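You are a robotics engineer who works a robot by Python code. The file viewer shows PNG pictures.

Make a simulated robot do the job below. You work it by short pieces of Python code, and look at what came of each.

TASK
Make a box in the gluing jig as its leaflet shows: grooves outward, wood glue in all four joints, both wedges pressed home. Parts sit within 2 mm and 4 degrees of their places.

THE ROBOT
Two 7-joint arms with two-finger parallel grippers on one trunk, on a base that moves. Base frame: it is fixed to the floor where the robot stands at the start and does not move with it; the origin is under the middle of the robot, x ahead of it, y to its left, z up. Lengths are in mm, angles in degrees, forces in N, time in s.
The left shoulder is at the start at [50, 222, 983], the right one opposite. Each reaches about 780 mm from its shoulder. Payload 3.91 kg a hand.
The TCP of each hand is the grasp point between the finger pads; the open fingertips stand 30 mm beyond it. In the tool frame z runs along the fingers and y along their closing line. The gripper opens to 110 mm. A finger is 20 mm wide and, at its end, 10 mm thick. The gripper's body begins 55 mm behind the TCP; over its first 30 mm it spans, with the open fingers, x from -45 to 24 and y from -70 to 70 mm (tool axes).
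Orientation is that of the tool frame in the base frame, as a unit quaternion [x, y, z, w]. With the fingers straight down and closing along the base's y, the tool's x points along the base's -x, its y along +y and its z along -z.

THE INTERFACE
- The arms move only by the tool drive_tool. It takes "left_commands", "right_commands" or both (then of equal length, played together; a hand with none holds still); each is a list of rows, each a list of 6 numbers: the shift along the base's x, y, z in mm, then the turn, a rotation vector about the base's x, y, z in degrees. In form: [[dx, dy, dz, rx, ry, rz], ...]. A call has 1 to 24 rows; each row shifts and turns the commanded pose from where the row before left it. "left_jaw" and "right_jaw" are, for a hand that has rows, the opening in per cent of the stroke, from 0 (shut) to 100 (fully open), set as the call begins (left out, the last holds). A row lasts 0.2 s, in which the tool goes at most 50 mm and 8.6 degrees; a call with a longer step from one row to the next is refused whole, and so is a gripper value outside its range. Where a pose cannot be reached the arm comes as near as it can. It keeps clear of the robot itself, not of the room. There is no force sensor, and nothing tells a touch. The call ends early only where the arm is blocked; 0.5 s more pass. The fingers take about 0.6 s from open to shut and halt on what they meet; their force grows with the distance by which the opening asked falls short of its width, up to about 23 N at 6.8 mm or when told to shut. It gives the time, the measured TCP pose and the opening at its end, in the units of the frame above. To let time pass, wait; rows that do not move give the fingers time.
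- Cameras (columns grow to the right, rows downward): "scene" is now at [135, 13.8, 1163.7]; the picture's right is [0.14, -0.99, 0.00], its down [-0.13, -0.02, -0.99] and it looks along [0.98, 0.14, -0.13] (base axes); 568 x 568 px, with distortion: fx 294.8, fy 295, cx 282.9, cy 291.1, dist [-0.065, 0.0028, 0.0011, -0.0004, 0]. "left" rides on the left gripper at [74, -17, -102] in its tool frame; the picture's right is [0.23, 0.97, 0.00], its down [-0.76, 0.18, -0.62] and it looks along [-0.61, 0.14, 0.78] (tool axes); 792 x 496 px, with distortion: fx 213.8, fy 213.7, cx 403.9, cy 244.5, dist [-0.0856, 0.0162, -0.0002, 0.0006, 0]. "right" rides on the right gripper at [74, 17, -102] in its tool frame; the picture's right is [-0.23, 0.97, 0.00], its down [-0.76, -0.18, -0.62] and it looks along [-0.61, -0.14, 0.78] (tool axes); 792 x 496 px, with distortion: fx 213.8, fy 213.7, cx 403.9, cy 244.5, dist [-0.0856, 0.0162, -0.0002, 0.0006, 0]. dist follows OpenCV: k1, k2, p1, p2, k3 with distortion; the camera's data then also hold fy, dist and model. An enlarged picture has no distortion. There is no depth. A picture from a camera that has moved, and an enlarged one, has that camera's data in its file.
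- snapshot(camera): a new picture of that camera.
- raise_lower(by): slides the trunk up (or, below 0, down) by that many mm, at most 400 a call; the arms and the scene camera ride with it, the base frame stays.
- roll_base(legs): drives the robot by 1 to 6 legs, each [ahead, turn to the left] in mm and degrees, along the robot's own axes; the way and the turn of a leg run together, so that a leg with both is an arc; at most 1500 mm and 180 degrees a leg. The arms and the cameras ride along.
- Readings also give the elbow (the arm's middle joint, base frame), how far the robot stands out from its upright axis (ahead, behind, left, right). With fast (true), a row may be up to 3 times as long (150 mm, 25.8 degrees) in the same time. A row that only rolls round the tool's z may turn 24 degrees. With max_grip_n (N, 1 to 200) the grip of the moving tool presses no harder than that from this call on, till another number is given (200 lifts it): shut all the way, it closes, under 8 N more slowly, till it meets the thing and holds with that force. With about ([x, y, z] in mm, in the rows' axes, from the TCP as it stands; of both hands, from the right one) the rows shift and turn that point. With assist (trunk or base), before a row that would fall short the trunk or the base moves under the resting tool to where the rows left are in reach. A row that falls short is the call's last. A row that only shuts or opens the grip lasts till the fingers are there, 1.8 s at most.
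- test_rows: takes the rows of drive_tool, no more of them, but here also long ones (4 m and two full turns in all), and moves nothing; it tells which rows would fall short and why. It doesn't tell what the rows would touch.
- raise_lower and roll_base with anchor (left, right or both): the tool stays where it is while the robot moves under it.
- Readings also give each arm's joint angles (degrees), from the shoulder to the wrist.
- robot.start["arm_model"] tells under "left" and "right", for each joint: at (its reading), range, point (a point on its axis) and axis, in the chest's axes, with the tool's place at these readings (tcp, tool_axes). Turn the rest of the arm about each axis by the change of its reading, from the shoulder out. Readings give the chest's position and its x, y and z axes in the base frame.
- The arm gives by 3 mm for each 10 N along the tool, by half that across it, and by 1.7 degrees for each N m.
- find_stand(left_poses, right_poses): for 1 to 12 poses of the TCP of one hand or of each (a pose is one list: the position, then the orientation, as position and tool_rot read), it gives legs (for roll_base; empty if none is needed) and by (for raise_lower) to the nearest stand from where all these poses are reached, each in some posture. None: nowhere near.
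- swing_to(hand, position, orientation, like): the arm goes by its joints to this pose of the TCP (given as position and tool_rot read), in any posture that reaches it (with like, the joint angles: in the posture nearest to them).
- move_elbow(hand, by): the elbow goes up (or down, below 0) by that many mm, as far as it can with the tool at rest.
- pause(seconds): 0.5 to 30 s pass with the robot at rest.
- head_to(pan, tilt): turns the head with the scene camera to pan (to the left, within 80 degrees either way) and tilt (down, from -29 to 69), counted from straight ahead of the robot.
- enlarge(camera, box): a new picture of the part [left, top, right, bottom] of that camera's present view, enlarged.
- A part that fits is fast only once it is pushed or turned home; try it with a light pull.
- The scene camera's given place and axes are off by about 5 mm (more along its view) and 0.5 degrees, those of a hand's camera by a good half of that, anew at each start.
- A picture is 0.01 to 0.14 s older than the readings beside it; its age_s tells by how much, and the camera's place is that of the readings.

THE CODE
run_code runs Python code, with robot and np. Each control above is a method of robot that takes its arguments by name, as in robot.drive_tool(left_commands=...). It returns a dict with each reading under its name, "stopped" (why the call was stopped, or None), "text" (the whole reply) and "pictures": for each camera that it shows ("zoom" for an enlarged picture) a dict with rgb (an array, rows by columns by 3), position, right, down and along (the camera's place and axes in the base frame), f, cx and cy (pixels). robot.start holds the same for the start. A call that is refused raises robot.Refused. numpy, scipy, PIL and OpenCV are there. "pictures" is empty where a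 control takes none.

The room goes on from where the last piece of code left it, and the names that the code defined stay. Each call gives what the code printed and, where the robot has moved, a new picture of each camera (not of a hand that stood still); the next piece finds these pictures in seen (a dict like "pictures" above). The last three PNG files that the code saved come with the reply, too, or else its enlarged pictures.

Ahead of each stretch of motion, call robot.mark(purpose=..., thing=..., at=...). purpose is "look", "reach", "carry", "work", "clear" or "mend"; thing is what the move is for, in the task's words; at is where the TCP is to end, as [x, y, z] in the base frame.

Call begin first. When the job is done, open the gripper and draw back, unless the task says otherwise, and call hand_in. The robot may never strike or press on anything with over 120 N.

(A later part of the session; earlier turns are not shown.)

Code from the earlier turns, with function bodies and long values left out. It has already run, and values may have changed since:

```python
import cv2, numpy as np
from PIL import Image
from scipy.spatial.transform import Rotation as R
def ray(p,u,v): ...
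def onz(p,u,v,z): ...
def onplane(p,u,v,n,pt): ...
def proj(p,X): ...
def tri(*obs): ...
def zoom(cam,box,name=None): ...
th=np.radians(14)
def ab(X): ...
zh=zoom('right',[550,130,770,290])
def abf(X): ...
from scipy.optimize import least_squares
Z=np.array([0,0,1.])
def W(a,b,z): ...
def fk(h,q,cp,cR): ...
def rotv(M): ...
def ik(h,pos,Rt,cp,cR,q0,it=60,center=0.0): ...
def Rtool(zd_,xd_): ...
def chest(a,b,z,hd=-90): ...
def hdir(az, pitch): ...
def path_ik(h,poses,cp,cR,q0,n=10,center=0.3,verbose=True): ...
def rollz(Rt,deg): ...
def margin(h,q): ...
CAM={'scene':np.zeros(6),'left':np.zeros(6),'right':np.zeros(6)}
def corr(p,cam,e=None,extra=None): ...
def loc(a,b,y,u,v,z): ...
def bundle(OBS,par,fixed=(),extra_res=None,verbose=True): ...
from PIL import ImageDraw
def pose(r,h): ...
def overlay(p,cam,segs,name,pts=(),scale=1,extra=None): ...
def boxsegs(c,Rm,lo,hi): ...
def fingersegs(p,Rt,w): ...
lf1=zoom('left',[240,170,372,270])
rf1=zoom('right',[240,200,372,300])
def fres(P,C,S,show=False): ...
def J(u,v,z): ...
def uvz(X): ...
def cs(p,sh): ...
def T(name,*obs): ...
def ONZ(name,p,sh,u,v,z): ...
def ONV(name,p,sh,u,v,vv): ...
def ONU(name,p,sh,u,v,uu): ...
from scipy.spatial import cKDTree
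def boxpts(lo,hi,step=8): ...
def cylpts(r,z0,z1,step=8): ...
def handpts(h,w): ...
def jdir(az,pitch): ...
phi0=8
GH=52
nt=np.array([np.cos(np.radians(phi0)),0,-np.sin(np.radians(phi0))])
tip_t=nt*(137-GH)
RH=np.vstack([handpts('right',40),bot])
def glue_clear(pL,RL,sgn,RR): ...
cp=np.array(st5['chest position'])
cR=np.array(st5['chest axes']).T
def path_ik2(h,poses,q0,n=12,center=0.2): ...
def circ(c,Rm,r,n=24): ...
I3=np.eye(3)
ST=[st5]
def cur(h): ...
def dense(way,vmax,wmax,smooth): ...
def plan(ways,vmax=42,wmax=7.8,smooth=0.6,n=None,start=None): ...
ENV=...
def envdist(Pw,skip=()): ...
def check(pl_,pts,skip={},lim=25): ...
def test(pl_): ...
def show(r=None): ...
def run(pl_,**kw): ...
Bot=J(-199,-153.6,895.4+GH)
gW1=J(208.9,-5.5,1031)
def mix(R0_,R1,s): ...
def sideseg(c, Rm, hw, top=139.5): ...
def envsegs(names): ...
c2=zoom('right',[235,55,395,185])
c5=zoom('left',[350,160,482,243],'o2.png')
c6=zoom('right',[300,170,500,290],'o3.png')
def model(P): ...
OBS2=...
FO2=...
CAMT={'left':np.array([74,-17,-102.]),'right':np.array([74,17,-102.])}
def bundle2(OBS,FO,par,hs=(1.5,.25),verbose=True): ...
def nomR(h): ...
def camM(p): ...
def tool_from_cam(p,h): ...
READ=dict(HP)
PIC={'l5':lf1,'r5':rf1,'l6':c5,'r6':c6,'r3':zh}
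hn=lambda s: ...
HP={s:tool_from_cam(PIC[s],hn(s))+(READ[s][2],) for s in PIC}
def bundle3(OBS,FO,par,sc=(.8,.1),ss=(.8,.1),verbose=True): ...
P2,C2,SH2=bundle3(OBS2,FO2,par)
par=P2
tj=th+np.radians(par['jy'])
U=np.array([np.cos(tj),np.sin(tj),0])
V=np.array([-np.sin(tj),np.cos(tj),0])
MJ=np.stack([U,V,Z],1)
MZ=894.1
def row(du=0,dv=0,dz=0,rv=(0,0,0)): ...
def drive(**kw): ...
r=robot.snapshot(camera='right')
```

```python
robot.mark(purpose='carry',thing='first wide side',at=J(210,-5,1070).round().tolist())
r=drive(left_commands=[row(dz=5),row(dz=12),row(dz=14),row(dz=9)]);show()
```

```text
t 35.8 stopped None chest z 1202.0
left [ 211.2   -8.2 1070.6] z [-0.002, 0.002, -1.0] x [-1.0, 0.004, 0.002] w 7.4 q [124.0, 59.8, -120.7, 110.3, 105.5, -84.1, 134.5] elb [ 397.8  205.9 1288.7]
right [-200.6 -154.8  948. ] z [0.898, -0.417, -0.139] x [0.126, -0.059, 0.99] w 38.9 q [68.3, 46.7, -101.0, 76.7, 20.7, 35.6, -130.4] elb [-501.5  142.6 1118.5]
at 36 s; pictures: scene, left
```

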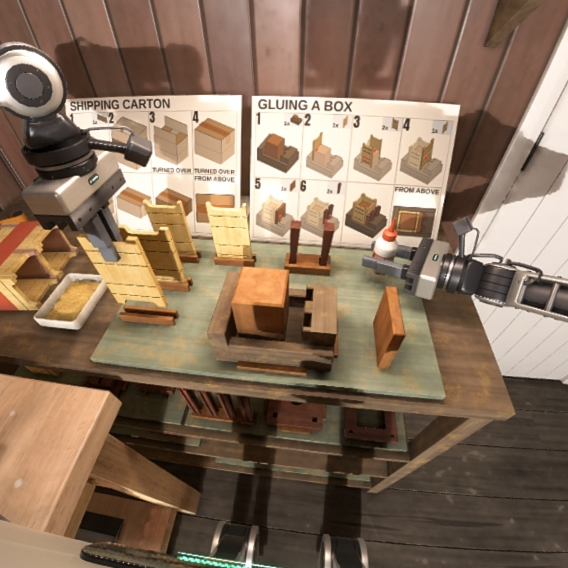

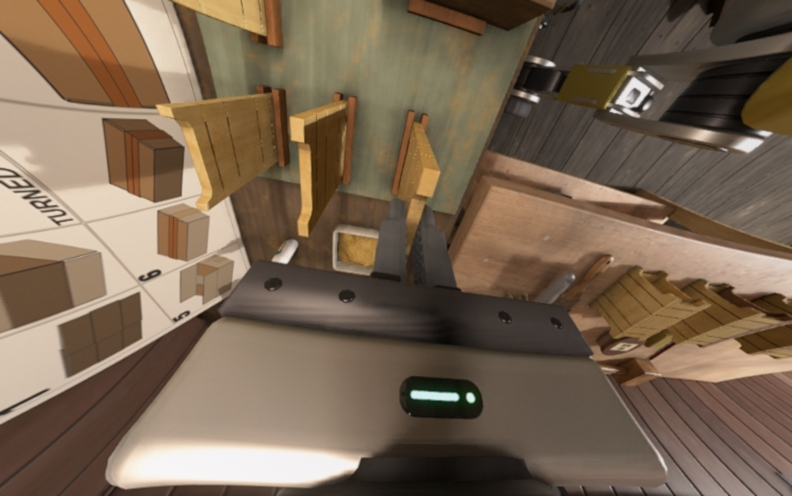

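```python
def tcam(p,h):
    q=dict(p); e=CAM[h]; M=nomR(h); q['position']=CAMT[h]+M@e[:3]; q['right'],q['down'],q['along']=(M@R.from_rotvec(np.radians(e[3:])).as_matrix()).T; return q
def overlay_raw(q,segs,name,pts=(),scale=1):
    im=Image.fromarray(q['rgb'])
    if scale!=1: im=im.resize((im.width*scale,im.height*scale),Image.BICUBIC)
    d=ImageDraw.Draw(im)
    for s in segs:
        s=np.array(s); s=np.linspace(s[0],s[1],8)
        if ((s-q['position'])@q['along']).min()<5: continue
        uv=(proj(q,s)+.5)*scale-.5; d.line([tuple(x) for x in uv],fill=(0,255,255),width=1)
    for X in pts:
        u,v=(proj(q,X)[0]+.5)*scale-.5; d.ellipse([u-2,v-2,u+2,v+2],outline=(255,0,255))
    im.save(name)
d1=zoom('left',[360,115,492,200],'o1.png')
d2=zoom('right',[290,55,422,138],'o2.png')
d3=zoom('scene',[72,222,172,322],'o3.png')
print(proj(tcam(d1,'left'),[[44,4,-3.4],[44,-4,-3.4],[44,4,136.6],[44,-4,136.6]]))
print(proj(tcam(d2,'right'),[tip_t]),tip_t)
```

```text
[[468.   348.75]
 [377.33 327.48]
 [363.96  64.96]
 [320.46  53.36]]
[[381.42 101.75]] [ 84.17   0.   -11.83]
at 36 s; pictures: o1.png, o2.png, o3.png
```

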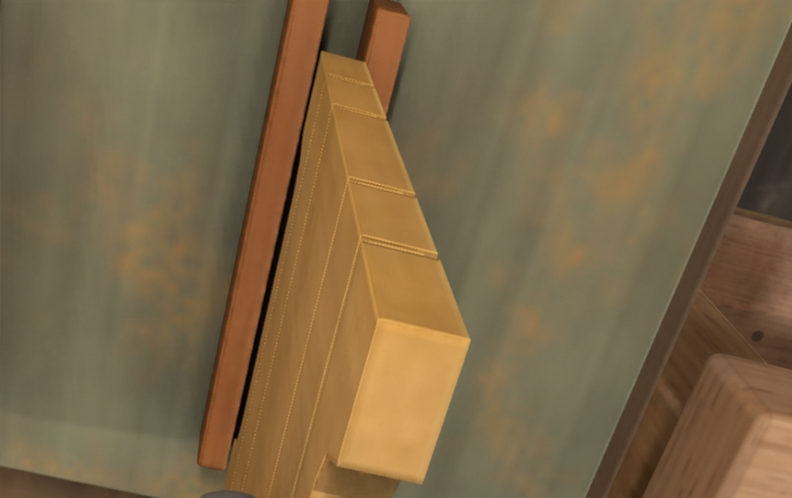

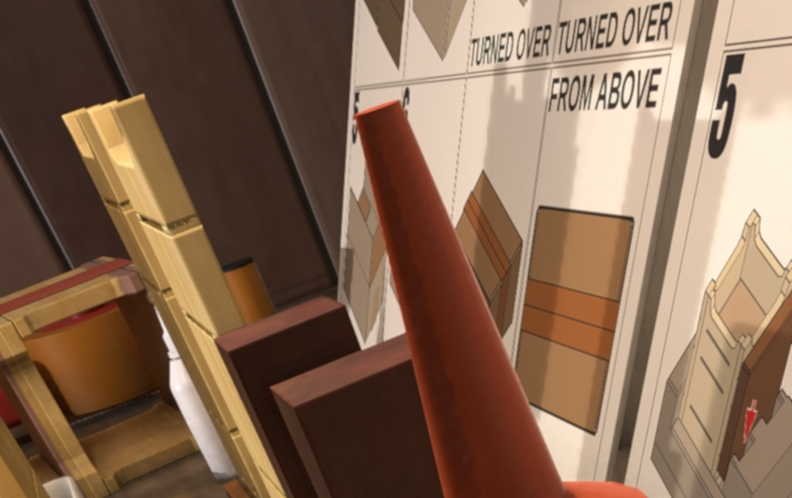

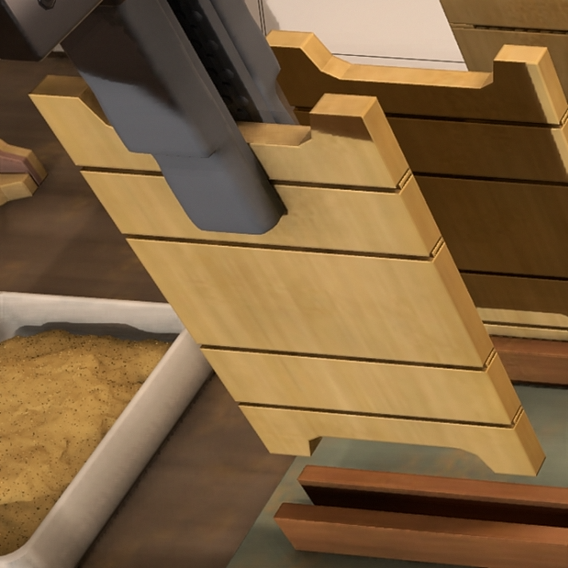

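```python
ENV.update(mat=((-280,-265,870),(278,88,MZ)),core=((-35.5,-35.6,895),(35.5,35.6,1011.2)),board=((-197.7,-38,895),(-181.7,49,989)))
Wa_env=ENV.pop('Wa');bottle_env=ENV.pop('bottle')
tip_t=np.array([83.9,-.1,-11.6])
def sidepts(hw): return boxpts((-hw,-4,-3.4),(hw,4,136.6),6)
LH=np.vstack([handpts('left',8),sidepts(44)]);tree=cKDTree(LH)
pL=J(55,-25,1115);RL=Rtool(jdir(-80,10),np.cross(-Z,jdir(-80,0)))
for raz,rp,roll in((55,22,-150),(50,22,-150),(55,25,-155),(45,25,-152)):
    RR=rollz(Rtool(jdir(raz,rp),Z),roll)
    print(raz,rp,roll,[[round(tree.query((pL+RL@np.array([x,-7,z])-RR@tip_t+RH@RR.T-pL)@RL)[0].min()) for z in(12,18,25,40,125)] for x in(-40,40)],np.degrees(np.arccos(-(RR@nt)[2])).round())
Rh=Rtool(jdir(50,24),Z);RR=rollz(Rh,-152)
def tipat(x,z,h,RL_=None,sg=-1): return pL+(RL if RL_ is None else RL_)@np.array([x,sg*(4+h),z])-RR@tip_t
pl_,Rl_=cur('left');pr_,Rr_=cur('right')
p2=plan({'left':[(J(175,-10,1125),mix(Rl_,RL,.3)),(J(110,-20,1135),mix(Rl_,RL,.68)),(pL,RL),(pL+Z*.01,RL,0.01/8)],
 'right':[(pr_+Z*50,Rr_,25),(J(-200,-130,1110),Rtool(jdir(62,22),Z)),(J(-150,-90,1185),rollz(Rtool(jdir(56,26),Z),-60)),(tipat(-40,45,45),rollz(Rh,-135)),(tipat(-40,22,14),RR,15)]})
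check(p2,{'left':LH,'right':RH},lim=30);test(p2)
for h,q0 in(('right',ST[-1]['right_joint angles']),('left',ST[-1]['left_joint angles'])):
    path_ik2(h,[(str(i),p2[h]['p'][i],p2[h]['R'][i]) for i in range(3,len(p2[h]['p']),4)],q0,n=4,center=.05)
```

```text
55 22 -150 [[27, 27, 27, 27, 27], [6, 7, 7, 8, 16]] 42.0
50 22 -150 [[27, 27, 27, 27, 28], [7, 8, 7, 10, 17]] 42.0
55 25 -155 [[26, 26, 26, 26, 26], [4, 7, 7, 7, 16]] 41.0
45 25 -152 [[28, 28, 28, 28, 28], [6, 8, 7, 10, 16]] 43.0
left 27 rows, max 14.2 7.0 {'hWa': (21.4, 0), 'Wb': (12.4, 6), 'core': (23.4, 8)}
right 27 rows, max 40.8 7.6 {'mat': (1.9, 0), 'table': (16.0, 0)}
hands [300, 300, 300, 300, 300, 289, 272, 250, 224, 200, 177, 155, 137, 123, 109, 90, 72, 64, 65, 69, 74, 71, 67, 63, 54, 43, 37, 35]
every row is in reach
   3        [  73.49   50.73 -100.18   84.01   15.79   31.11 -122.59] err 0.0 min|j6| 31 marg 43 step 2 elbow [-511.4  148.  1140.4]
   7        [ 118.64   53.45 -129.33  104.7    -3.68   17.    -87.19] err 0.0 min|j6| 17 marg 18 step 13 elbow [-523.5  169.5 1281.4]
   11       [ 130.77   49.66 -134.04  111.9   -21.     10.95  -91.01] err 0.0 min|j6| 11 marg 13 step 5 elbow [-511.3  178.9 1324.1]
   15       [ 139.91   39.24 -137.92  114.41  -34.72    3.9   -95.83] err 0.0 min|j6| 4 marg 9 step 4 elbow [-471.6  177.2 1374.9]
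   19       [ 142.94   20.46 -140.19  108.05  -43.38   -4.37 -103.12] err 0.0 min|j6| 0 marg 7 step 5 elbow [-385.6  160.3 1418.5]
   23       [ 145.56    2.4  -143.55   98.75  -47.54  -10.18 -114.12] err 0.0 min|j6| 6 marg 3 step 5 elbow [-294.1  162.5 1438.2]
   27       [ 145.34   -6.9  -146.     97.    -41.06  -15.81 -131.75] err 5.8 min|j6| 12 marg 1 step 6 elbow [-246.7  163.8 1434.1]
   3        [ 121.69   65.33 -112.66  114.32  104.04  -81.45  128.61] err 0.0 min|j6| 81 marg 28 step 2 elbow [ 413.   227.2 1269.2]
   7        [ 117.57   74.28 -102.86  120.24  107.3   -67.17  110.09] err 0.0 min|j6| 67 marg 24 step 5 elbow [ 431.2  261.2 1243.7]
   11       [106.3   77.9  -98.03 122.17 117.74 -45.76  81.54] err 0.0 min|j6| 46 marg 22 step 9 elbow [ 436.7  272.2 1221.9]
   15       [ 84.35  73.93 -87.94 117.61 147.86 -34.02  29.66] err 0.0 min|j6| 34 marg 16 step 14 elbow [ 430.5  250.2 1192.4]
   19       [ 68.58  68.67 -75.21 112.95 156.91 -37.78  10.03] err 0.0 min|j6| 35 marg 7 step 6 elbow [ 420.5  231.9 1160.3]
   23       [ 63.11  68.01 -68.64 112.95 153.01 -38.71  13.23] err 0.0 min|j6| 38 marg 8 step 2 elbow [ 419.2  233.2 1150. ]
   27       [ 58.35  67.2  -62.87 112.95 149.52 -39.69  16.07] err 0.0 min|j6| 39 marg 12 step 2 elbow [ 417.7  234.3 1140.3]
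at 36 s; pictures: scene
```

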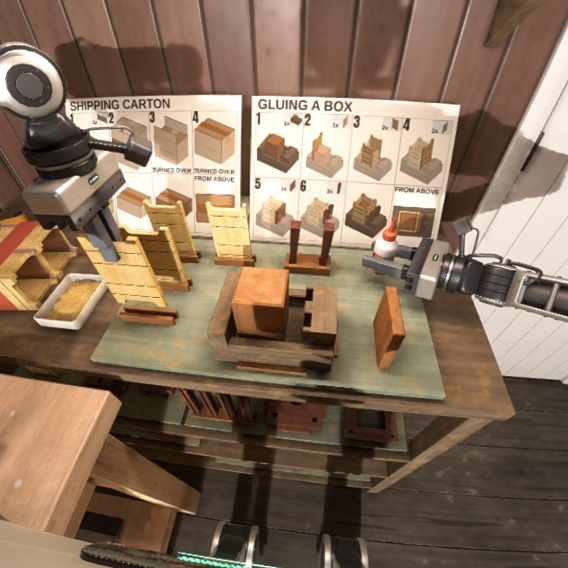

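```python
def worst(pL,RL,sg,RR,x,z):
    Pp=(pL+RL@np.array([x,sg*7,z])-RR@tip_t+RH@RR.T-pL)@RL; d,i=tree.query(Pp);k=d.argmin(); return round(d[k]),RH[k].round(),LH[i[k]].round()
print(worst(pL,RL,-1,RR,40,18))
for laz,lp in((-80,10),(-70,10),(-85,5)):
  RL_=Rtool(jdir(laz,lp),np.cross(-Z,jdir(laz,0)))
  for raz in(45,60):
    for rp,roll in((15,-150),(12,-140),(18,-140),(15,-160)):
        RR_=rollz(Rtool(jdir(raz,rp),Z),roll)
        print(laz,lp,raz,rp,roll,[[worst(pL,RL_,-1,RR_,x,z)[0] for z in(15,25,125)] for x in(-40,40)],np.degrees(np.arccos(-(RR_@nt)[2])).round(),worst(pL,RL_,-1,RR_,40,15)[1:])
```

```text
(8, array([57., -4.,  3.]), array([ 10., -14.,  10.]))
-80 10 45 15 -150 [[16, 16, 28], [11, 11, 20]] 38.0 (array([57., -4.,  3.]), array([ 10., -14.,  10.]))
-80 10 45 12 -140 [[13, 13, 26], [9, 9, 18]] 45.0 (array([57., -4.,  3.]), array([ 10., -14.,  20.]))
-80 10 45 18 -140 [[23, 23, 26], [7, 7, 16]] 47.0 (array([57., -4.,  3.]), array([ 10., -14.,  20.]))
-80 10 45 15 -160 [[13, 13, 27], [12, 13, 22]] 30.0 (array([57.,  4.,  3.]), array([ 11., -19.,   0.]))
-80 10 60 15 -150 [[18, 18, 28], [9, 10, 19]] 38.0 (array([57., -4.,  3.]), array([ 11., -19.,   0.]))
-80 10 60 12 -140 [[16, 16, 28], [7, 7, 16]] 45.0 (array([ 56., -10.,  -2.]), array([ 10., -14.,  20.]))
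-80 10 60 18 -140 [[26, 26, 28], [5, 5, 15]] 47.0 (array([ 56., -10.,  -2.]), array([ 10., -14.,  20.]))
-80 10 60 15 -160 [[16, 16, 26], [9, 13, 21]] 30.0 (array([57., -4.,  3.]), array([ 11., -19.,   0.]))
-70 10 45 15 -150 [[14, 14, 20], [12, 12, 21]] 38.0 (array([57., -4.,  3.]), array([ 10., -14.,  20.]))
-70 10 45 12 -140 [[12, 12, 16], [11, 11, 19]] 45.0 (array([57., -4.,  3.]), array([ 10., -14.,  20.]))
-70 10 45 18 -140 [[21, 20, 22], [8, 8, 17]] 47.0 (array([57., -4.,  3.]), array([ 10., -14.,  20.]))
-70 10 45 15 -160 [[13, 13, 19], [13, 14, 23]] 30.0 (array([57.,  4.,  3.]), array([ 11., -19.,   0.]))
-70 10 60 15 -150 [[16, 16, 29], [10, 10, 20]] 38.0 (array([57., -4.,  3.]), array([ 10., -14.,  10.]))
-70 10 60 12 -140 [[14, 14, 26], [9, 9, 17]] 45.0 (array([ 56., -10.,  -2.]), array([ 10., -14.,  20.]))
-70 10 60 18 -140 [[23, 23, 27], [7, 7, 16]] 47.0 (array([ 56., -10.,  -2.]), array([ 10., -14.,  20.]))
-70 10 60 15 -160 [[14, 14, 28], [12, 13, 22]] 30.0 (array([57., -4.,  3.]), array([ 11., -19.,   0.]))
-85 5 45 15 -150 [[12, 11, 28], [10, 10, 19]] 38.0 (array([ 56., -10.,  -2.]), array([ 10., -14.,  20.]))
-85 5 45 12 -140 [[10, 10, 26], [9, 9, 16]] 45.0 (array([ 56., -10.,  -2.]), array([ 10., -14.,  30.]))
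-85 5 45 18 -140 [[19, 19, 26], [7, 7, 15]] 47.0 (array([57., -4.,  3.]), array([ 10., -14.,  20.]))
-85 5 45 15 -160 [[9, 9, 29], [13, 13, 22]] 30.0 (array([57., -4.,  3.]), array([ 11., -19.,   0.]))
-85 5 60 15 -150 [[13, 13, 28], [9, 10, 19]] 38.0 (array([57., -4.,  3.]), array([ 11., -19.,   0.]))
-85 5 60 12 -140 [[11, 11, 28], [6, 6, 16]] 45.0 (array([ 56., -10.,  -2.]), array([ 10., -14.,  20.]))
-85 5 60 18 -140 [[21, 21, 28], [5, 5, 14]] 47.0 (array([ 56., -10.,  -2.]), array([ 10., -14.,  20.]))
-85 5 60 15 -160 [[11, 11, 27], [10, 13, 21]] 30.0 (array([57., -4.,  3.]), array([ 11., -19.,   0.]))
at 36 s; pictures: none, as the robot has not moved
```

```python
Rh=Rtool(jdir(52,20),Z);RR=rollz(Rh,-158)
print([[worst(pL,RL,-1,RR,x,z)[0] for z in(15,25,125)] for x in(-40,40)],np.degrees(np.arccos(-(RR@nt)[2])).round())
wayR=[(pr_+Z*45,Rr_,25),(J(-185,-140,1085),Rtool(jdir(66,34),Z)),(J(-130,-105,1160),rollz(Rtool(jdir(64,42),Z),-50)),(tipat(-40,70,50),rollz(Rtool(jdir(56,30),Z),-130)),(tipat(-40,20,12),RR,15)]
p2=plan({'left':[(J(180,-2,1128),mix(Rl_,RL,.28)),(J(112,-18,1138),mix(Rl_,RL,.68)),(pL,RL),(pL+Z*.01,RL,0.01/8)],'right':wayR})
check(p2,{'left':LH,'right':RH},lim=30)
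p2t=plan({'left':[(J(180,-2,1128),mix(Rl_,RL,.28)),(J(112,-18,1138),mix(Rl_,RL,.68)),(pL,RL),(pL+Z*.01,RL,0.01/20)],'right':wayR+[(tipat(-40,20,3),RR),(tipat(-40,125,3),RR),(tipat(40,125,3),RR),(tipat(40,20,3),RR)]})
test(p2t)
for c_ in(0,.3):
    path_ik2('right',[(str(i),p2['right']['p'][i],p2['right']['R'][i]) for i in list(range(3,len(p2['right']['p']),4))+[-1]],ST[-1]['right_joint angles'],n=4,center=c_)
```

```text
[[23, 23, 27], [9, 10, 19]] 35.0
left 28 rows, max 14.7 6.9 {'hWa': (21.4, 0), 'Wb': (17.7, 7), 'core': (27.0, 9)}
right 28 rows, max 28.3 7.8 {'mat': (1.9, 0), 'table': (16.0, 0), 'shelf': (12.0, 22)}
hands [300, 300, 300, 300, 300, 285, 264, 240, 213, 188, 164, 142, 123, 107, 92, 77, 63, 56, 59, 66, 74, 79, 78, 72, 61, 49, 40, 34, 32]
every row is in reach
   3        [  76.62   50.33 -104.27   84.22   18.49   30.93 -123.84] err 0.0 min|j6| 31 marg 43 step 2 elbow [-510.1  144.  1149.4]
   7        [ 124.89   39.54 -141.18   96.85    1.91   24.05  -84.88] err 0.0 min|j6| 22 marg 6 step 13 elbow [-473.1  138.8 1324.7]
   11       [ 135.24   33.4  -141.75  101.05   -9.34   24.21  -93.55] err 0.0 min|j6| 24 marg 5 step 3 elbow [-447.   151.8 1371.8]
   15       [ 139.45   27.   -138.26  102.01  -20.02   20.23 -104.93] err 0.0 min|j6| 20 marg 6 step 3 elbow [-416.7  155.4 1398. ]
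   19       [ 138.79   20.83 -133.55   99.6   -31.56   13.78 -118.56] err 0.0 min|j6| 14 marg 10 step 4 elbow [-385.6  146.3 1405.7]
   23       [ 137.46   14.26 -130.66   96.    -43.85    6.96 -132.  ] err 0.0 min|j6| 7 marg 14 step 4 elbow [-351.9  136.5 1408.1]
   27       [ 145.55   -6.55 -146.     99.16  -39.25  -21.16 -140.  ] err 4.1 min|j6| 0 marg 1 step 8 elbow [-248.5  164.4 1435. ]
   -1       [ 145.14   -6.47 -146.     99.18  -37.64  -21.4  -142.68] err 1.4 min|j6| 21 marg 1 step 1 elbow [-248.9  162.8 1433.8]
   3        [  67.45   51.08  -90.51   84.22    1.85   29.85 -112.09] err 0.0 min|j6| 30 marg 46 step 6 elbow [-512.5  155.2 1123.9]
   7        [ 110.42   48.29 -118.55   96.85  -37.55   28.47  -54.5 ] err 0.0 min|j6| 24 marg 28 step 15 elbow [-503.8  141.  1266.4]
   11       [ 107.46   46.84 -101.75  101.04  -63.86   40.39  -54.52] err 0.0 min|j6| 31 marg 33 step 8 elbow [-496.9  133.2 1263.2]
   15       [104.71  40.62 -90.8  102.   -79.69  46.52 -66.49] err 0.0 min|j6| 42 marg 42 step 5 elbow [-471.6  111.4 1262.1]
   19       [102.86  32.69 -85.76  99.58 -91.72  45.93 -85.15] err 0.0 min|j6| 46 marg 42 step 5 elbow [-436.8   88.5 1261.3]
   23       [ 102.82   25.16  -85.23   95.98 -100.84   41.5  -106.08] err 0.0 min|j6| 41 marg 45 step 6 elbow [-401.2   72.7 1265. ]
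   27       [  99.07   19.38  -89.07   99.13 -130.39   36.11 -103.13] err 0.0 min|j6| 36 marg 34 step 8 elbow [-372.4   59.8 1247.3]
   -1       [  97.47   19.12  -87.52   99.15 -131.34   37.05 -104.6 ] err 0.0 min|j6| 36 marg 33 step 1 elbow [-371.1   58.3 1240. ]
at 36 s; pictures: scene
```

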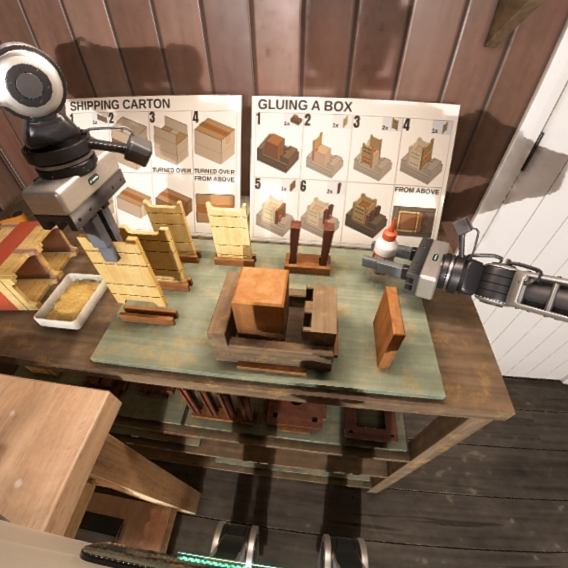

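```python
pL=J(55,-25,1105)
wayR=[(pr_+Z*45,Rr_,25),(J(-185,-140,1085),Rtool(jdir(66,34),Z)),(J(-135,-105,1150),rollz(Rtool(jdir(64,40),Z),-50)),(tipat(-40,70,36),rollz(Rtool(jdir(56,27),Z),-132)),(tipat(-40,20,12),RR,15)]
p2=plan({'left':[(J(182,0,1128),mix(Rl_,RL,.28)),(J(114,-16,1134),mix(Rl_,RL,.68)),(pL,RL),(pL+Z*.01,RL,0.01/9)],'right':wayR})
check(p2,{'left':LH,'right':RH},lim=40)
robot.mark(purpose='carry',thing='wood glue bottle to the first wide side',at=tipat(-40,20,12).round().tolist())
r=run(p2);show();print(uvz(pL),uvz(tipat(-40,20,12)))
```

```text
left 28 rows, max 15.1 7.2 {'mat': (39.8, 0), 'hWa': (21.4, 0), 'Wb': (19.8, 7), 'core': (26.7, 9)}
right 28 rows, max 28.3 7.8 {'mat': (1.9, 0), 'table': (16.0, 0), 'board': (35.8, 4)}
hands [300, 300, 300, 300, 300, 283, 262, 237, 210, 185, 161, 139, 120, 104, 86, 67, 51, 47, 51, 57, 65, 66, 64, 61, 53, 45, 38, 33, 32]
t 42.6 stopped None chest z 1201.4
left [  54.4  -24.1 1105.2] z [-0.97, -0.174, -0.17] x [-0.177, 0.984, 0.003] w 7.4 q [75.4, 69.2, -85.3, 113.1, 163.5, -36.1, 3.2] elb [ 420.   231.1 1168.4]
right [  51.8 -115.6 1186.7] z [0.74, -0.579, -0.343] x [-0.023, 0.488, -0.873] w 0.2 q [144.6, -8.1, -147.1, 99.3, -36.7, -23.2, -143.0] elb [-239.8  161.5 1430.9]
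[  55.  -25. 1105.] [  50.1 -116.1 1186.5]
at 43 s; pictures: scene, right, left
```

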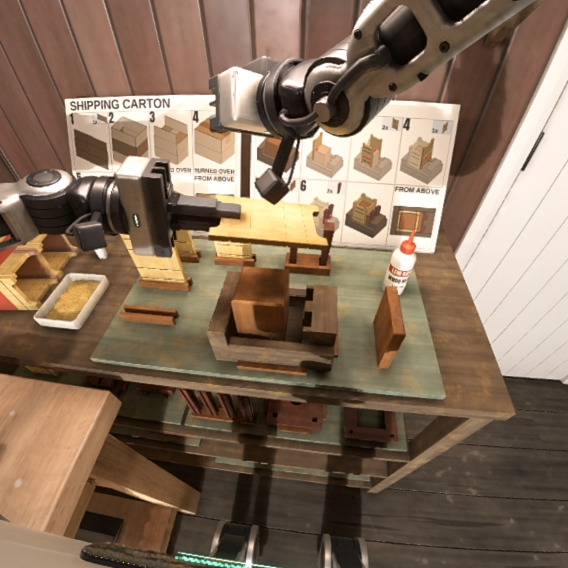

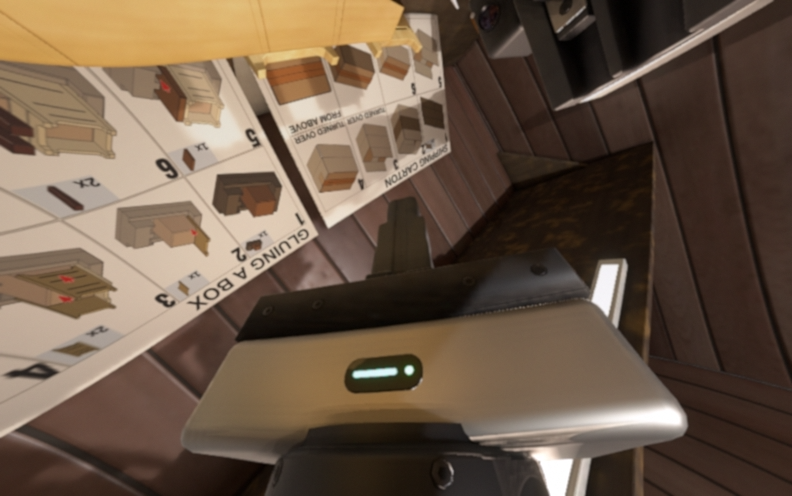

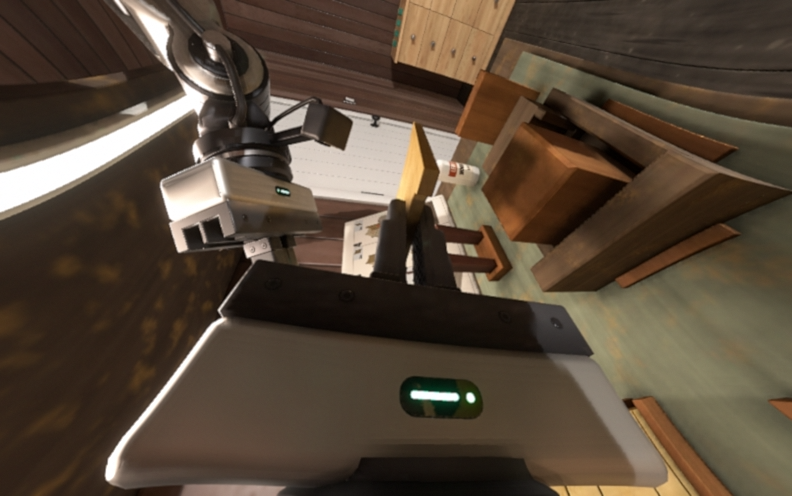

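```python
st7=ST[-1]
print([ (r['t'],r['right_gripper_width'],uvz(np.array(r['right_position']))) for r in ST[-3:]])
e1=zoom('scene',[350,215,445,310],'o1.png');e2=zoom('left',[410,130,542,213],'o2.png');e3=zoom('scene',[200,165,340,305],'o3.png')
```

```text
[(35.8, 38.9, array([-200.6, -154.8,  948. ])), (39.1, 9.8, array([-115.9, -108.9, 1156.5])), (42.6, 0.2, array([  51.8, -115.6, 1186.7]))]
at 43 s; pictures: o1.png, o2.png, o3.png
```

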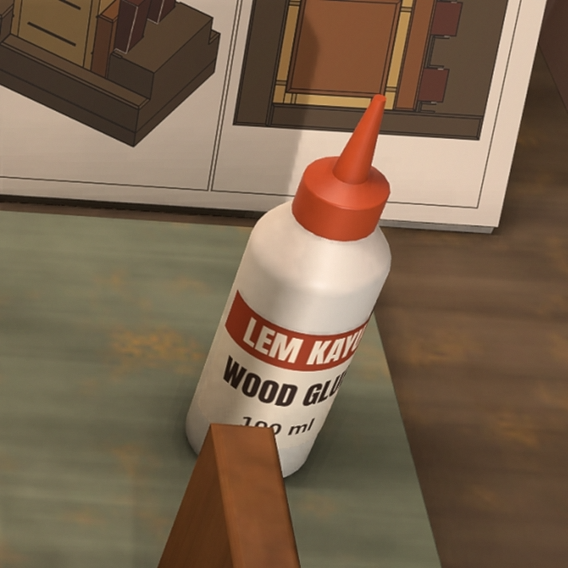

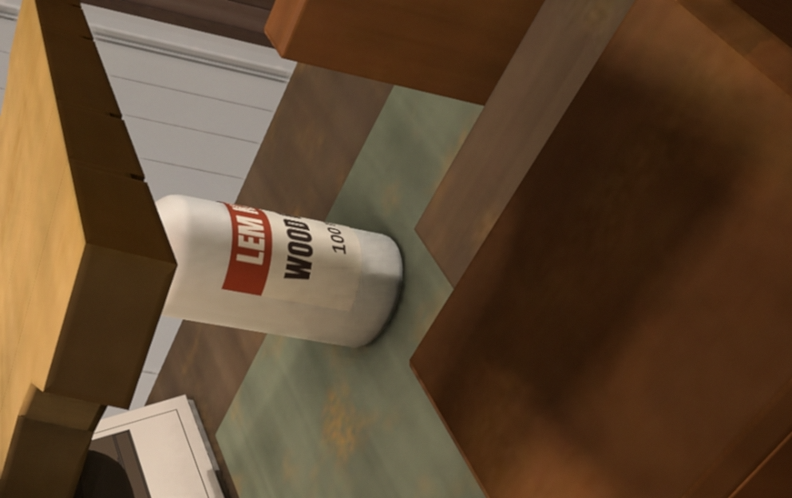

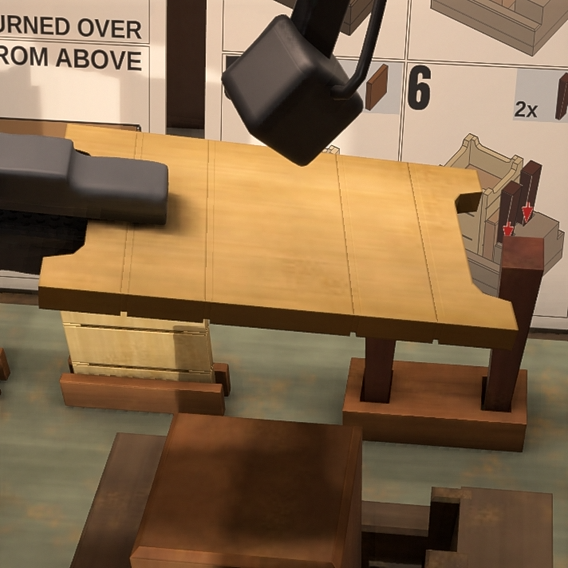

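```python
X=onz(corr(e1,'scene'),379,98,1031.9);print(uvz(X))
Bc=J(*uvz(X)[:2],MZ)
segs=[]
for z_,r_ in((1,19.5),(83,19.5),(95,12),(107,12),(138,1.5)): segs+=circ(Bc+Z*z_,I3,r_)
overlay(e1,'scene',segs,'o1.png');overlay(e2,'left',segs,'o2.png')
for i in range(9): print(i,uvz(p2['right']['p'][i]),np.degrees(np.arcsin(-p2['right']['R'][i][2,2])).round())
```

```text
[-225.3 -122.3 1031.9]
0 [-200.6 -154.8  948. ] 8.0
1 [-200.6 -154.8  951.1] 8.0
2 [-200.6 -154.8  967.8] 8.0
3 [-199.7 -153.9  992.5] 10.0
4 [-196.2 -150.6 1018.9] 15.0
5 [-191.5 -146.2 1046.5] 23.0
6 [-186.7 -141.8 1072.3] 30.0
7 [-180.3 -136.7 1090.4] 34.0
8 [-172.6 -131.3 1101.1] 36.0
at 43 s; pictures: o1.png, o2.png
```

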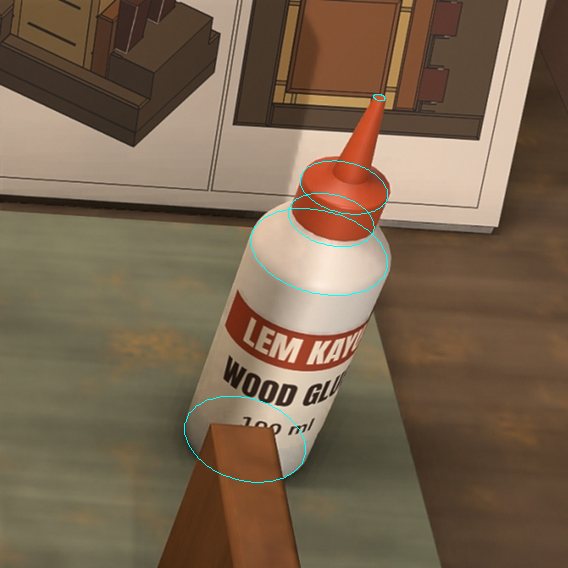

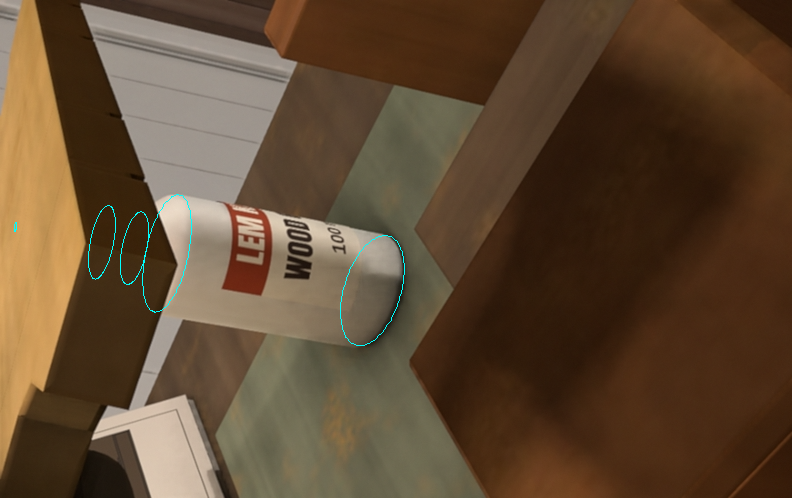

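```python
def sim(h,d,q0,every=4,verbose=True):
    q=np.array(q0,float);mm=999;m6=999;we=0;st=0
    for i in range(1,len(d['p'])):
        qo=q
        for s in(.5,1):
            q,e,pts=ik(h,d['p'][i-1]*(1-s)+d['p'][i]*s,mix(d['R'][i-1],d['R'][i],s),cp,cR,q,it=12)
        mm=min(mm,margin(h,q));m6=min(m6,abs(q[5]));we=max(we,e);st=max(st,np.abs(q-qo).max())
        if verbose and (i%every==0): print('   ',i,q.round(),round(e,1),uvz(pts[3]))
    print(h,'end',q.round(),'elbow',uvz(pts[3]),'margin',round(mm),'min|j6|',round(m6),'err',round(we,1),'step',round(st))
    return q
def swivel(h,q,dz):
    p,Rt,pts,axs=fk(h,q,cp,cR);zt=pts[3][2]+dz
    for k in range(300):
        _,_,pts,axs=fk(h,q,cp,cR)
        if abs(pts[3][2]-zt)<2: break
        Jm=np.vstack([np.cross(axs,p-pts).T,200*axs.T]);n=np.linalg.svd(Jm)[2][-1]
        g=sum(n[i]*np.cross(axs[i],pts[3]-pts[i])[2] for i in range(3))
        q=ik(h,p,Rt,cp,cR,q+n*np.sign(g*(zt-pts[3][2]))*.7,it=5)[0]
    return q
Bot=J(-225.5,-122.3,MZ+GH)
pr_,Rr_=cur('right');qn=ST[-1]['right_joint angles']
Rg=Rtool(jdir(65,phi0),Z)
back=[(pr_+Z*22-U*45,rollz(Rtool(jdir(56,27),Z),-132)),(J(-170,-100,1150),rollz(Rtool(jdir(64,35),Z),-55)),(J(-290,-88,1030),Rtool(jdir(65,20),Z)),(Bot-Rg[:,2]*68+Z*6,Rg),(Bot,Rg,22)]
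p3=plan({'right':back});ENV['bottle']=((-245,-142,895),(-206,-103,1033))
check(p3,{'right':handpts('right',72),'left':LH},lim=40);qg=sim('right',p3['right'],qn)
def tipR(x,z,h,RR_): return pL+RL@np.array([x,-(4+h),z])-RR_@tip_t
for az_,pt_ in((52,20),(62,22)):
  Rh=Rtool(jdir(az_,pt_),Z);R90=rollz(Rtool(jdir(az_,pt_+5),Z),-85);RR=rollz(Rh,-158)
  up=[(Bot+Z*70,Rg,25),(J(-190,-135,1100),rollz(Rtool(jdir(62,20),Z),-35)),(tipR(-38,122,25,R90),R90),(tipR(-40,122,6,RR),RR),(tipR(-40,20,3,RR),RR),(tipR(40,122,3,RR),RR),(tipR(40,20,3,RR),RR)]
  p4=plan({'right':up},start={'right':(Bot,Rg)});check(p4,{'right':RH,'left':LH},skip={'right':('bottle',)},lim=40)
  for dz in(0,-50,-90): sim('right',p4['right'],swivel('right',qg,dz),every=6)
```

```text
right 28 rows, max 35.6 7.6 {'bottle': (9.9, 25), 'mat': (15.1, 28), 'table': (28.3, 28), 'board': (37.2, 28)}
hands [26, 28, 38, 49, 62, 75, 70, 60, 51, 43, 39, 42, 50, 60, 71, 81, 90, 101, 114, 128, 142, 157, 171, 185, 189, 180, 171, 166, 165]
    4 [ 140.    9. -136.  100.  -40.   -4. -136.] 0.0 [-327.3  141.2 1417.9]
    8 [ 137.   24. -134.  105.  -31.    6. -126.] 0.0 [-400.1  144.  1396.3]
    12 [ 136.   37. -137.  107.  -21.   15. -117.] 0.0 [-459.7  160.8 1369.8]
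    16 [ 131.   50. -140.  107.  -11.   23. -111.] 0.0 [-513.2  180.4 1322.8]
    20 [ 116.   64. -136.  104.    1.   28. -111.] 0.0 [-554.8  206.1 1252.3]
    24 [  80.   61. -118.   89.   29.   42. -138.] 0.0 [-546.5  187.8 1164.1]
    28 [  75.   52. -114.   84.   34.   38. -142.] 0.0 [-518.1  154.4 1144.5]
right end [  75.   52. -114.   84.   34.   38. -142.] elbow [-518.1  154.4 1144.5] margin 1 min|j6| 0 err 0.5 step 15
right 34 rows, max 39.7 7.6 {'mat': (0.0, 0), 'table': (14.1, 0)}
hands [165, 164, 157, 142, 129, 118, 108, 99, 92, 85, 78, 67, 55, 41, 28, 20, 16, 14, 14, 13, 14, 16, 19, 23, 26, 28, 23, 22, 18, 18, 18, 18, 14, 9, 9]
    6 [  97.   57. -120.   98.   23.   26. -134.] 0.0 [-532.9  164.3 1212. ]
    12 [ 114.   44. -127.  103.    3.    6. -142.] 0.0 [-489.8  133.1 1282.5]
    18 [ 121.   31. -132.  105.  -14.   -8. -159.] 0.0 [-433.8  111.3 1326.3]
    24 [ 131.   21. -139.  106.  -34.  -15. -171.] 0.0 [-387.4  121.5 1377.3]
    30 [ 145.   14. -146.  122.  -28.  -28. -171.] 0.0 [-356.8  161.5 1429.2]
right end [ 150.   -2. -139.  118.  -13.  -30. -169.] elbow [-272.1  180.7 1450. ] margin 1 min|j6| 1 err 0.0 step 8
    6 [  77.   60.  -94.   98.   -9.   25. -109.] 0.0 [-541.   179.4 1164. ]
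    12 [ 108.   47. -119.  103.  -40.    8. -103.] 0.0 [-499.   134.5 1260.4]
    18 [ 128.   24. -143.  105.  -49.  -13. -116.] 0.0 [-405.4  116.  1359. ]
    24 [ 136.   15. -146.  106.  -47.  -20. -151.] 2.2 [-359.4  130.9 1400. ]
    30 [ 145.   13. -146.  122.  -30.  -29. -169.] 6.7 [-351.8  163.7 1432.3]
right end [ 150.   -2. -140.  118.  -14.  -30. -167.] elbow [-269.3  182.8 1451.2] margin 1 min|j6| 1 err 6.7 step 8
    6 [ 60.  59. -71.  98. -34.  28. -89.] 0.0 [-538.2  190.4 1122.4]
    12 [ 89.  51. -94. 103. -78.  20. -74.] 0.0 [-511.2  138.5 1197.1]
    18 [  97.   41. -101.  105. -120.   20.  -70.] 0.0 [-472.3  105.8 1229.1]
    24 [ 108.   35. -107.  106. -135.   19.  -92.] 0.0 [-447.5   98.  1273.5]
    30 [ 106.   39. -102.  122. -145.   32.  -86.] 0.0 [-464.1  106.3 1263.6]
right end [ 105.   23.  -97.  118. -146.   43.  -79.] elbow [-389.9   70.7 1273.7] margin 18 min|j6| 18 err 0.0 step 11
right 34 rows, max 41.0 7.8 {'mat': (0.0, 0), 'table': (14.1, 0)}
hands [165, 164, 157, 142, 129, 117, 107, 98, 91, 84, 76, 65, 53, 40, 29, 21, 18, 16, 14, 14, 14, 16, 18, 21, 24, 26, 26, 23, 17, 17, 16, 16, 13, 8, 8]
    6 [  97.   57. -120.   98.   22.   26. -134.] 0.0 [-532.8  164.1 1213.3]
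    12 [ 112.   43. -125.   98.    2.   14. -144.] 0.0 [-485.1  126.6 1276.5]
    18 [ 115.   32. -124.   96.  -16.    7. -163.] 0.0 [-438.1  101.4 1299.5]
    24 [ 117.   30. -121.  100.  -50.    4. -171.] 0.0 [-426.4  101.  1314.1]
    30 [ 136.   23. -137.  117.  -45.  -14. -168.] 0.0 [-398.2  138.8 1391.8]
right end [ 143.    5. -136.  114.  -30.  -20. -165.] elbow [-305.8  151.7 1429.2] margin 1 min|j6| 2 err 0.0 step 9
    6 [  78.   60.  -94.   98.  -10.   24. -108.] 0.0 [-540.9  178.9 1165.5]
    12 [ 101.   47. -110.   98.  -37.   17. -110.] 0.0 [-499.2  129.2 1236. ]
    18 [ 107.   36. -114.   96.  -57.   12. -128.] 0.0 [-451.8   99.3 1268.4]
    24 [ 112.   32. -114.  100.  -76.    9. -149.] 0.0 [-435.9   97.1 1291.9]
    30 [ 142.   15. -146.  117.  -59.  -22. -148.] 0.2 [-362.1  153.6 1421.2]
right end [ 147.   -1. -141.  114.  -41.  -25. -149.] elbow [-278.2  171.4 1444.2] margin 1 min|j6| 5 err 0.3 step 14
    6 [ 61.  59. -71.  98. -35.  28. -89.] 0.0 [-538.2  189.7 1123.7]
    12 [ 83.  49. -85.  98. -67.  27. -90.] 0.0 [-504.4  132.9 1177.3]
    18 [  89.   39.  -88.   96.  -85.   27. -113.] 0.0 [-463.1   97.7 1196.3]
    24 [  93.   35.  -89.  100.  -94.   25. -144.] 0.0 [-448.5   88.8 1216. ]
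    30 [  93.   39.  -88.  117. -118.   29. -123.] 0.0 [-465.2   99.6 1217.2]
right end [  92.   24.  -84.  114. -129.   40. -109.] elbow [-394.    63.2 1216.1] margin 25 min|j6| 25 err 0.0 step 8
at 43 s; pictures: none, as the robot has not moved
```

```python
robot.mark(purpose='mend',thing='wood glue bottle, slipped from the grip',at=Bot.round().tolist())
r=run(p3,right_jaw=60);show()
if not r['stopped']:
    r=robot.move_elbow(hand='right',by=-95);ST.append(r);show()
print(uvz(Bot))
```

```text
t 48.9 stopped None chest z 1200.8
left [  54.2  -23.5 1105.5] z [-0.97, -0.174, -0.17] x [-0.177, 0.984, 0.003] w 7.4 q [75.4, 69.3, -84.9, 113.4, 163.2, -36.0, 3.7] elb [ 422.   234.3 1170.9]
right [-224.1 -122.5  945.7] z [0.897, -0.42, -0.137] x [0.121, -0.065, 0.991] w 65.8 q [68.7, 53.7, -103.7, 84.4, 24.0, 35.8, -135.0] elb [-523.2  163.8 1126.7]
t 50.6 stopped None chest z 1201.5
left [  54.2  -23.6 1105.3] z [-0.97, -0.174, -0.17] x [-0.177, 0.984, 0.003] w 7.4 q [75.2, 69.3, -85.0, 113.3, 163.3, -36.0, 3.4] elb [ 420.2  231.4 1171.9]
right [-224.1 -122.3  945.7] z [0.898, -0.418, -0.137] x [0.121, -0.064, 0.991] w 65.8 q [34.6, 48.8, -51.9, 84.2, -31.0, 37.3, -97.4] elb [-511.  218. 1038.]
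[-225.5 -122.3  946.1]
at 51 s; pictures: scene, right
```

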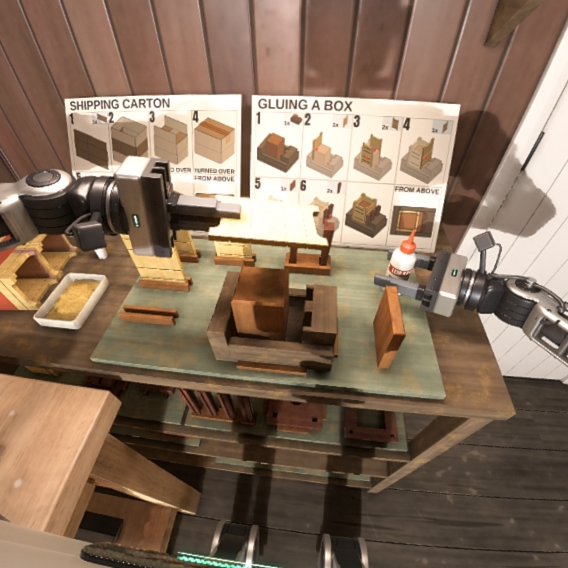

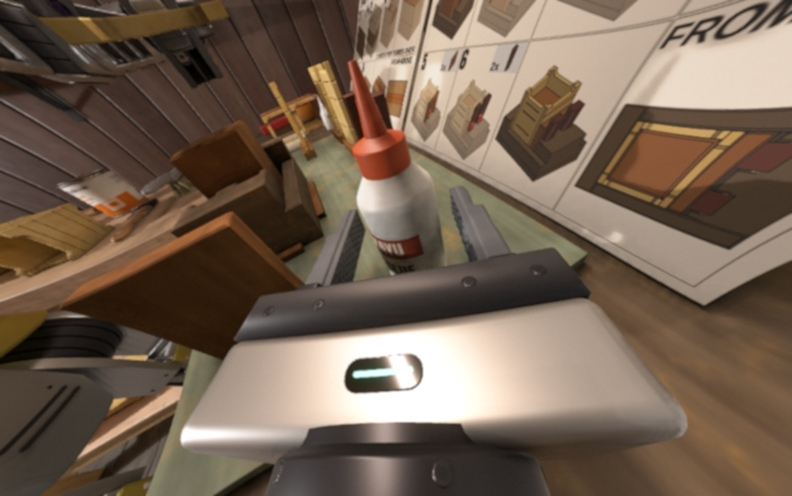

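```python
robot.mark(purpose='mend',thing='wood glue bottle, firmer grip',at=(Bot+Z*10).round().tolist())
r=drive(right_commands=[row()]*5,right_jaw=0,max_grip_n=12);show()
g0=zoom('right',[290,45,422,128],'o1.png')
r=drive(right_commands=[row(dz=4),row(dz=6),row(),row(),row()]);show()
g1=zoom('right',[290,45,422,128],'o2.png')
```

```text
t 53.0 stopped None chest z 1201.6
left [  54.2  -23.5 1105.4] z [-0.97, -0.174, -0.17] x [-0.177, 0.984, 0.003] w 7.4 q [75.2, 69.3, -85.0, 113.3, 163.3, -36.0, 3.4] elb [ 420.2  231.4 1171.9]
right [-224.1 -122.4  945.7] z [0.898, -0.417, -0.14] x [0.124, -0.065, 0.99] w 38.7 q [34.7, 48.9, -52.1, 84.2, -30.8, 37.3, -97.5] elb [-509.9  215.1 1040.2]
t 54.0 stopped None chest z 1201.6
left [  54.1  -23.6 1105.4] z [-0.97, -0.174, -0.17] x [-0.177, 0.984, 0.003] w 7.4 q [75.2, 69.3, -85.0, 113.3, 163.3, -36.0, 3.4] elb [ 420.2  231.4 1171.9]
right [-224.9 -122.8  956.7] z [0.897, -0.419, -0.138] x [0.123, -0.064, 0.99] w 38.7 q [35.7, 49.9, -52.4, 85.6, -31.2, 36.7, -95.8] elb [-515.   216.1 1041.4]
at 54 s; pictures: scene, right, o1.png, o2.png
```

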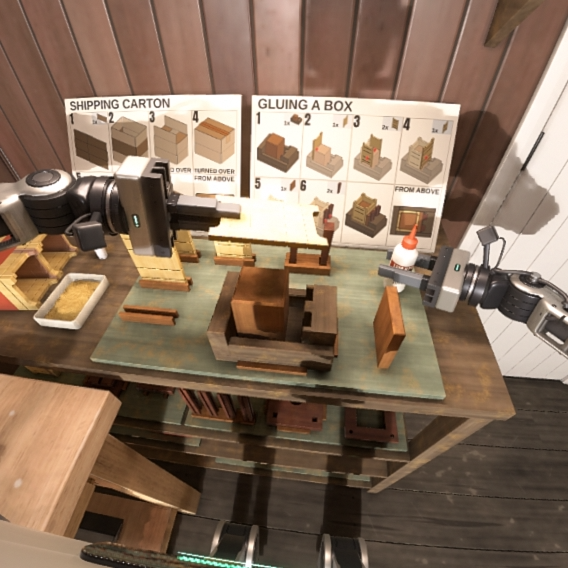

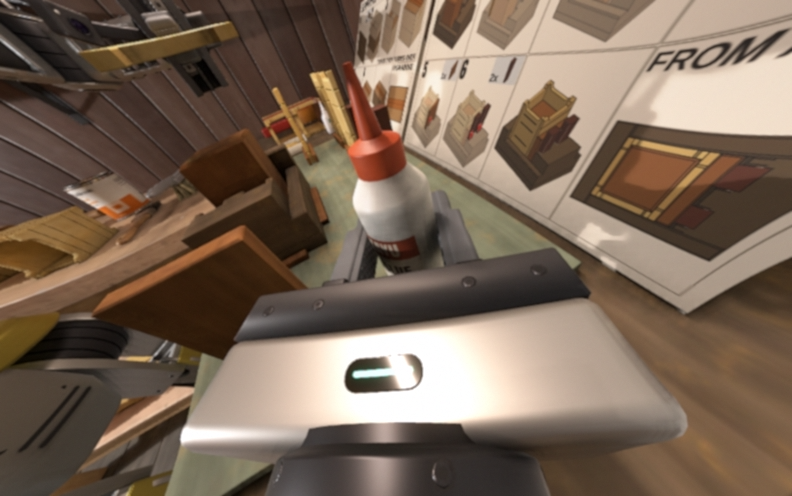

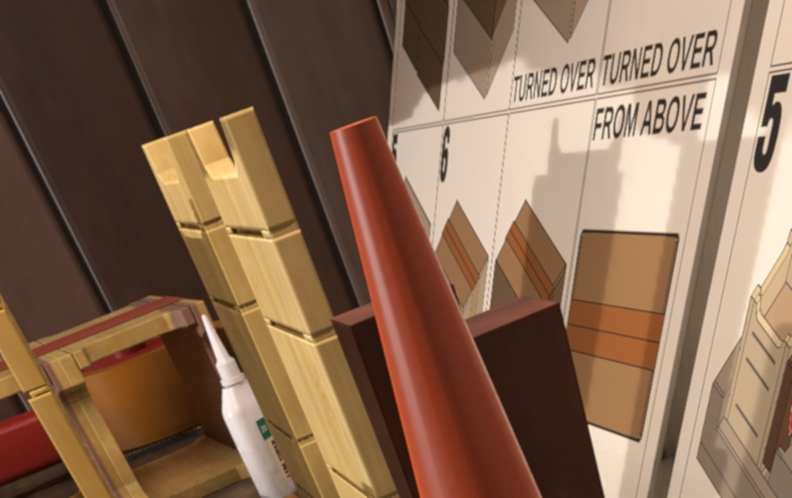

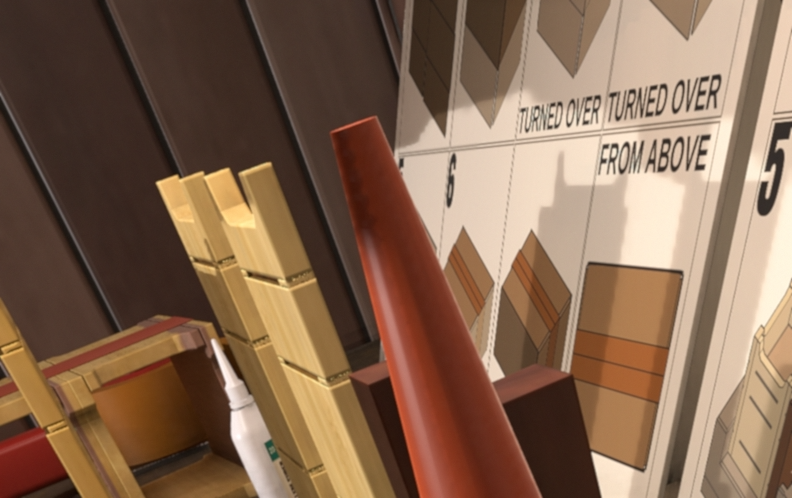

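```python
o_,d_=ray(tcam(g1,'right'),354,124); up_t=Z@cur('right')[1]
tip_t=o_+d_*(86.2-o_@up_t)/(d_@up_t);print(tip_t)
pr_,Rr_=cur('right');pl_,Rl_=cur('left')
Rh=Rtool(jdir(60,22),Z);R90=rollz(Rtool(jdir(60,27),Z),-80);RR=rollz(Rh,-158)
up=[(pr_+Z*60,Rr_,25),(J(-195,-130,1100),rollz(Rtool(jdir(62,20),Z),-32)),(tipR(-38,122,27,R90),R90)]
p4=plan({'right':up});check(p4,{'right':RH,'left':LH},skip={'right':('bottle',)},lim=40);sim('right',p4['right'],ST[-1]['right_joint angles'],every=6)
p4t=plan({'right':up+[(tipR(-40,122,6,RR),RR),(tipR(-40,20,3,RR),RR),(tipR(40,122,3,RR),RR),(tipR(40,20,3,RR),RR)]});sim('right',p4t['right'],ST[-1]['right_joint angles'],every=6);test(p4t)
print('nozzle dir',(R90@nt)@MJ,(RR@nt)@MJ)
```

```text
[90.27 -7.92 23.48]
right 16 rows, max 22.9 7.5 {'mat': (10.5, 0), 'table': (24.6, 0)}
hands [160, 159, 150, 137, 125, 114, 105, 97, 91, 85, 78, 73, 66, 58, 50, 45, 44]
    6 [ 55.  58. -62.  99. -47.  30. -80.] 0.0 [-535.9  193.8 1109.8]
    12 [ 75.  51. -73. 101. -77.  34. -83.] 0.0 [-511.5  144.  1155.6]
right end [ 79.  45. -75.  99. -86.  36. -92.] elbow [-491.   122.  1165.6] margin 42 min|j6| 30 err 0.0 step 7
    6 [ 56.  58. -63.  99. -48.  30. -79.] 0.0 [-536.1  192.7 1112.2]
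    12 [ 76.  50. -73. 101. -78.  34. -84.] 0.0 [-509.4  141.5 1156.6]
    18 [  82.   44.  -76.  103.  -93.   35. -109.] 0.0 [-484.9  115.5 1175.5]
    24 [  88.   40.  -78.  106. -100.   34. -140.] 0.0 [-469.4  102.1 1197.3]
    30 [  88.   44.  -77.  123. -116.   38. -125.] 0.0 [-485.   114.1 1199.8]
right end [  90.   27.  -76.  120. -128.   48. -110.] elbow [-410.9   69.3 1206.3] margin 19 min|j6| 30 err 0.0 step 8
every row is in reach
nozzle dir [0.45 0.87 0.22] [-0.22  0.56 -0.8 ]
at 54 s; pictures: scene
```

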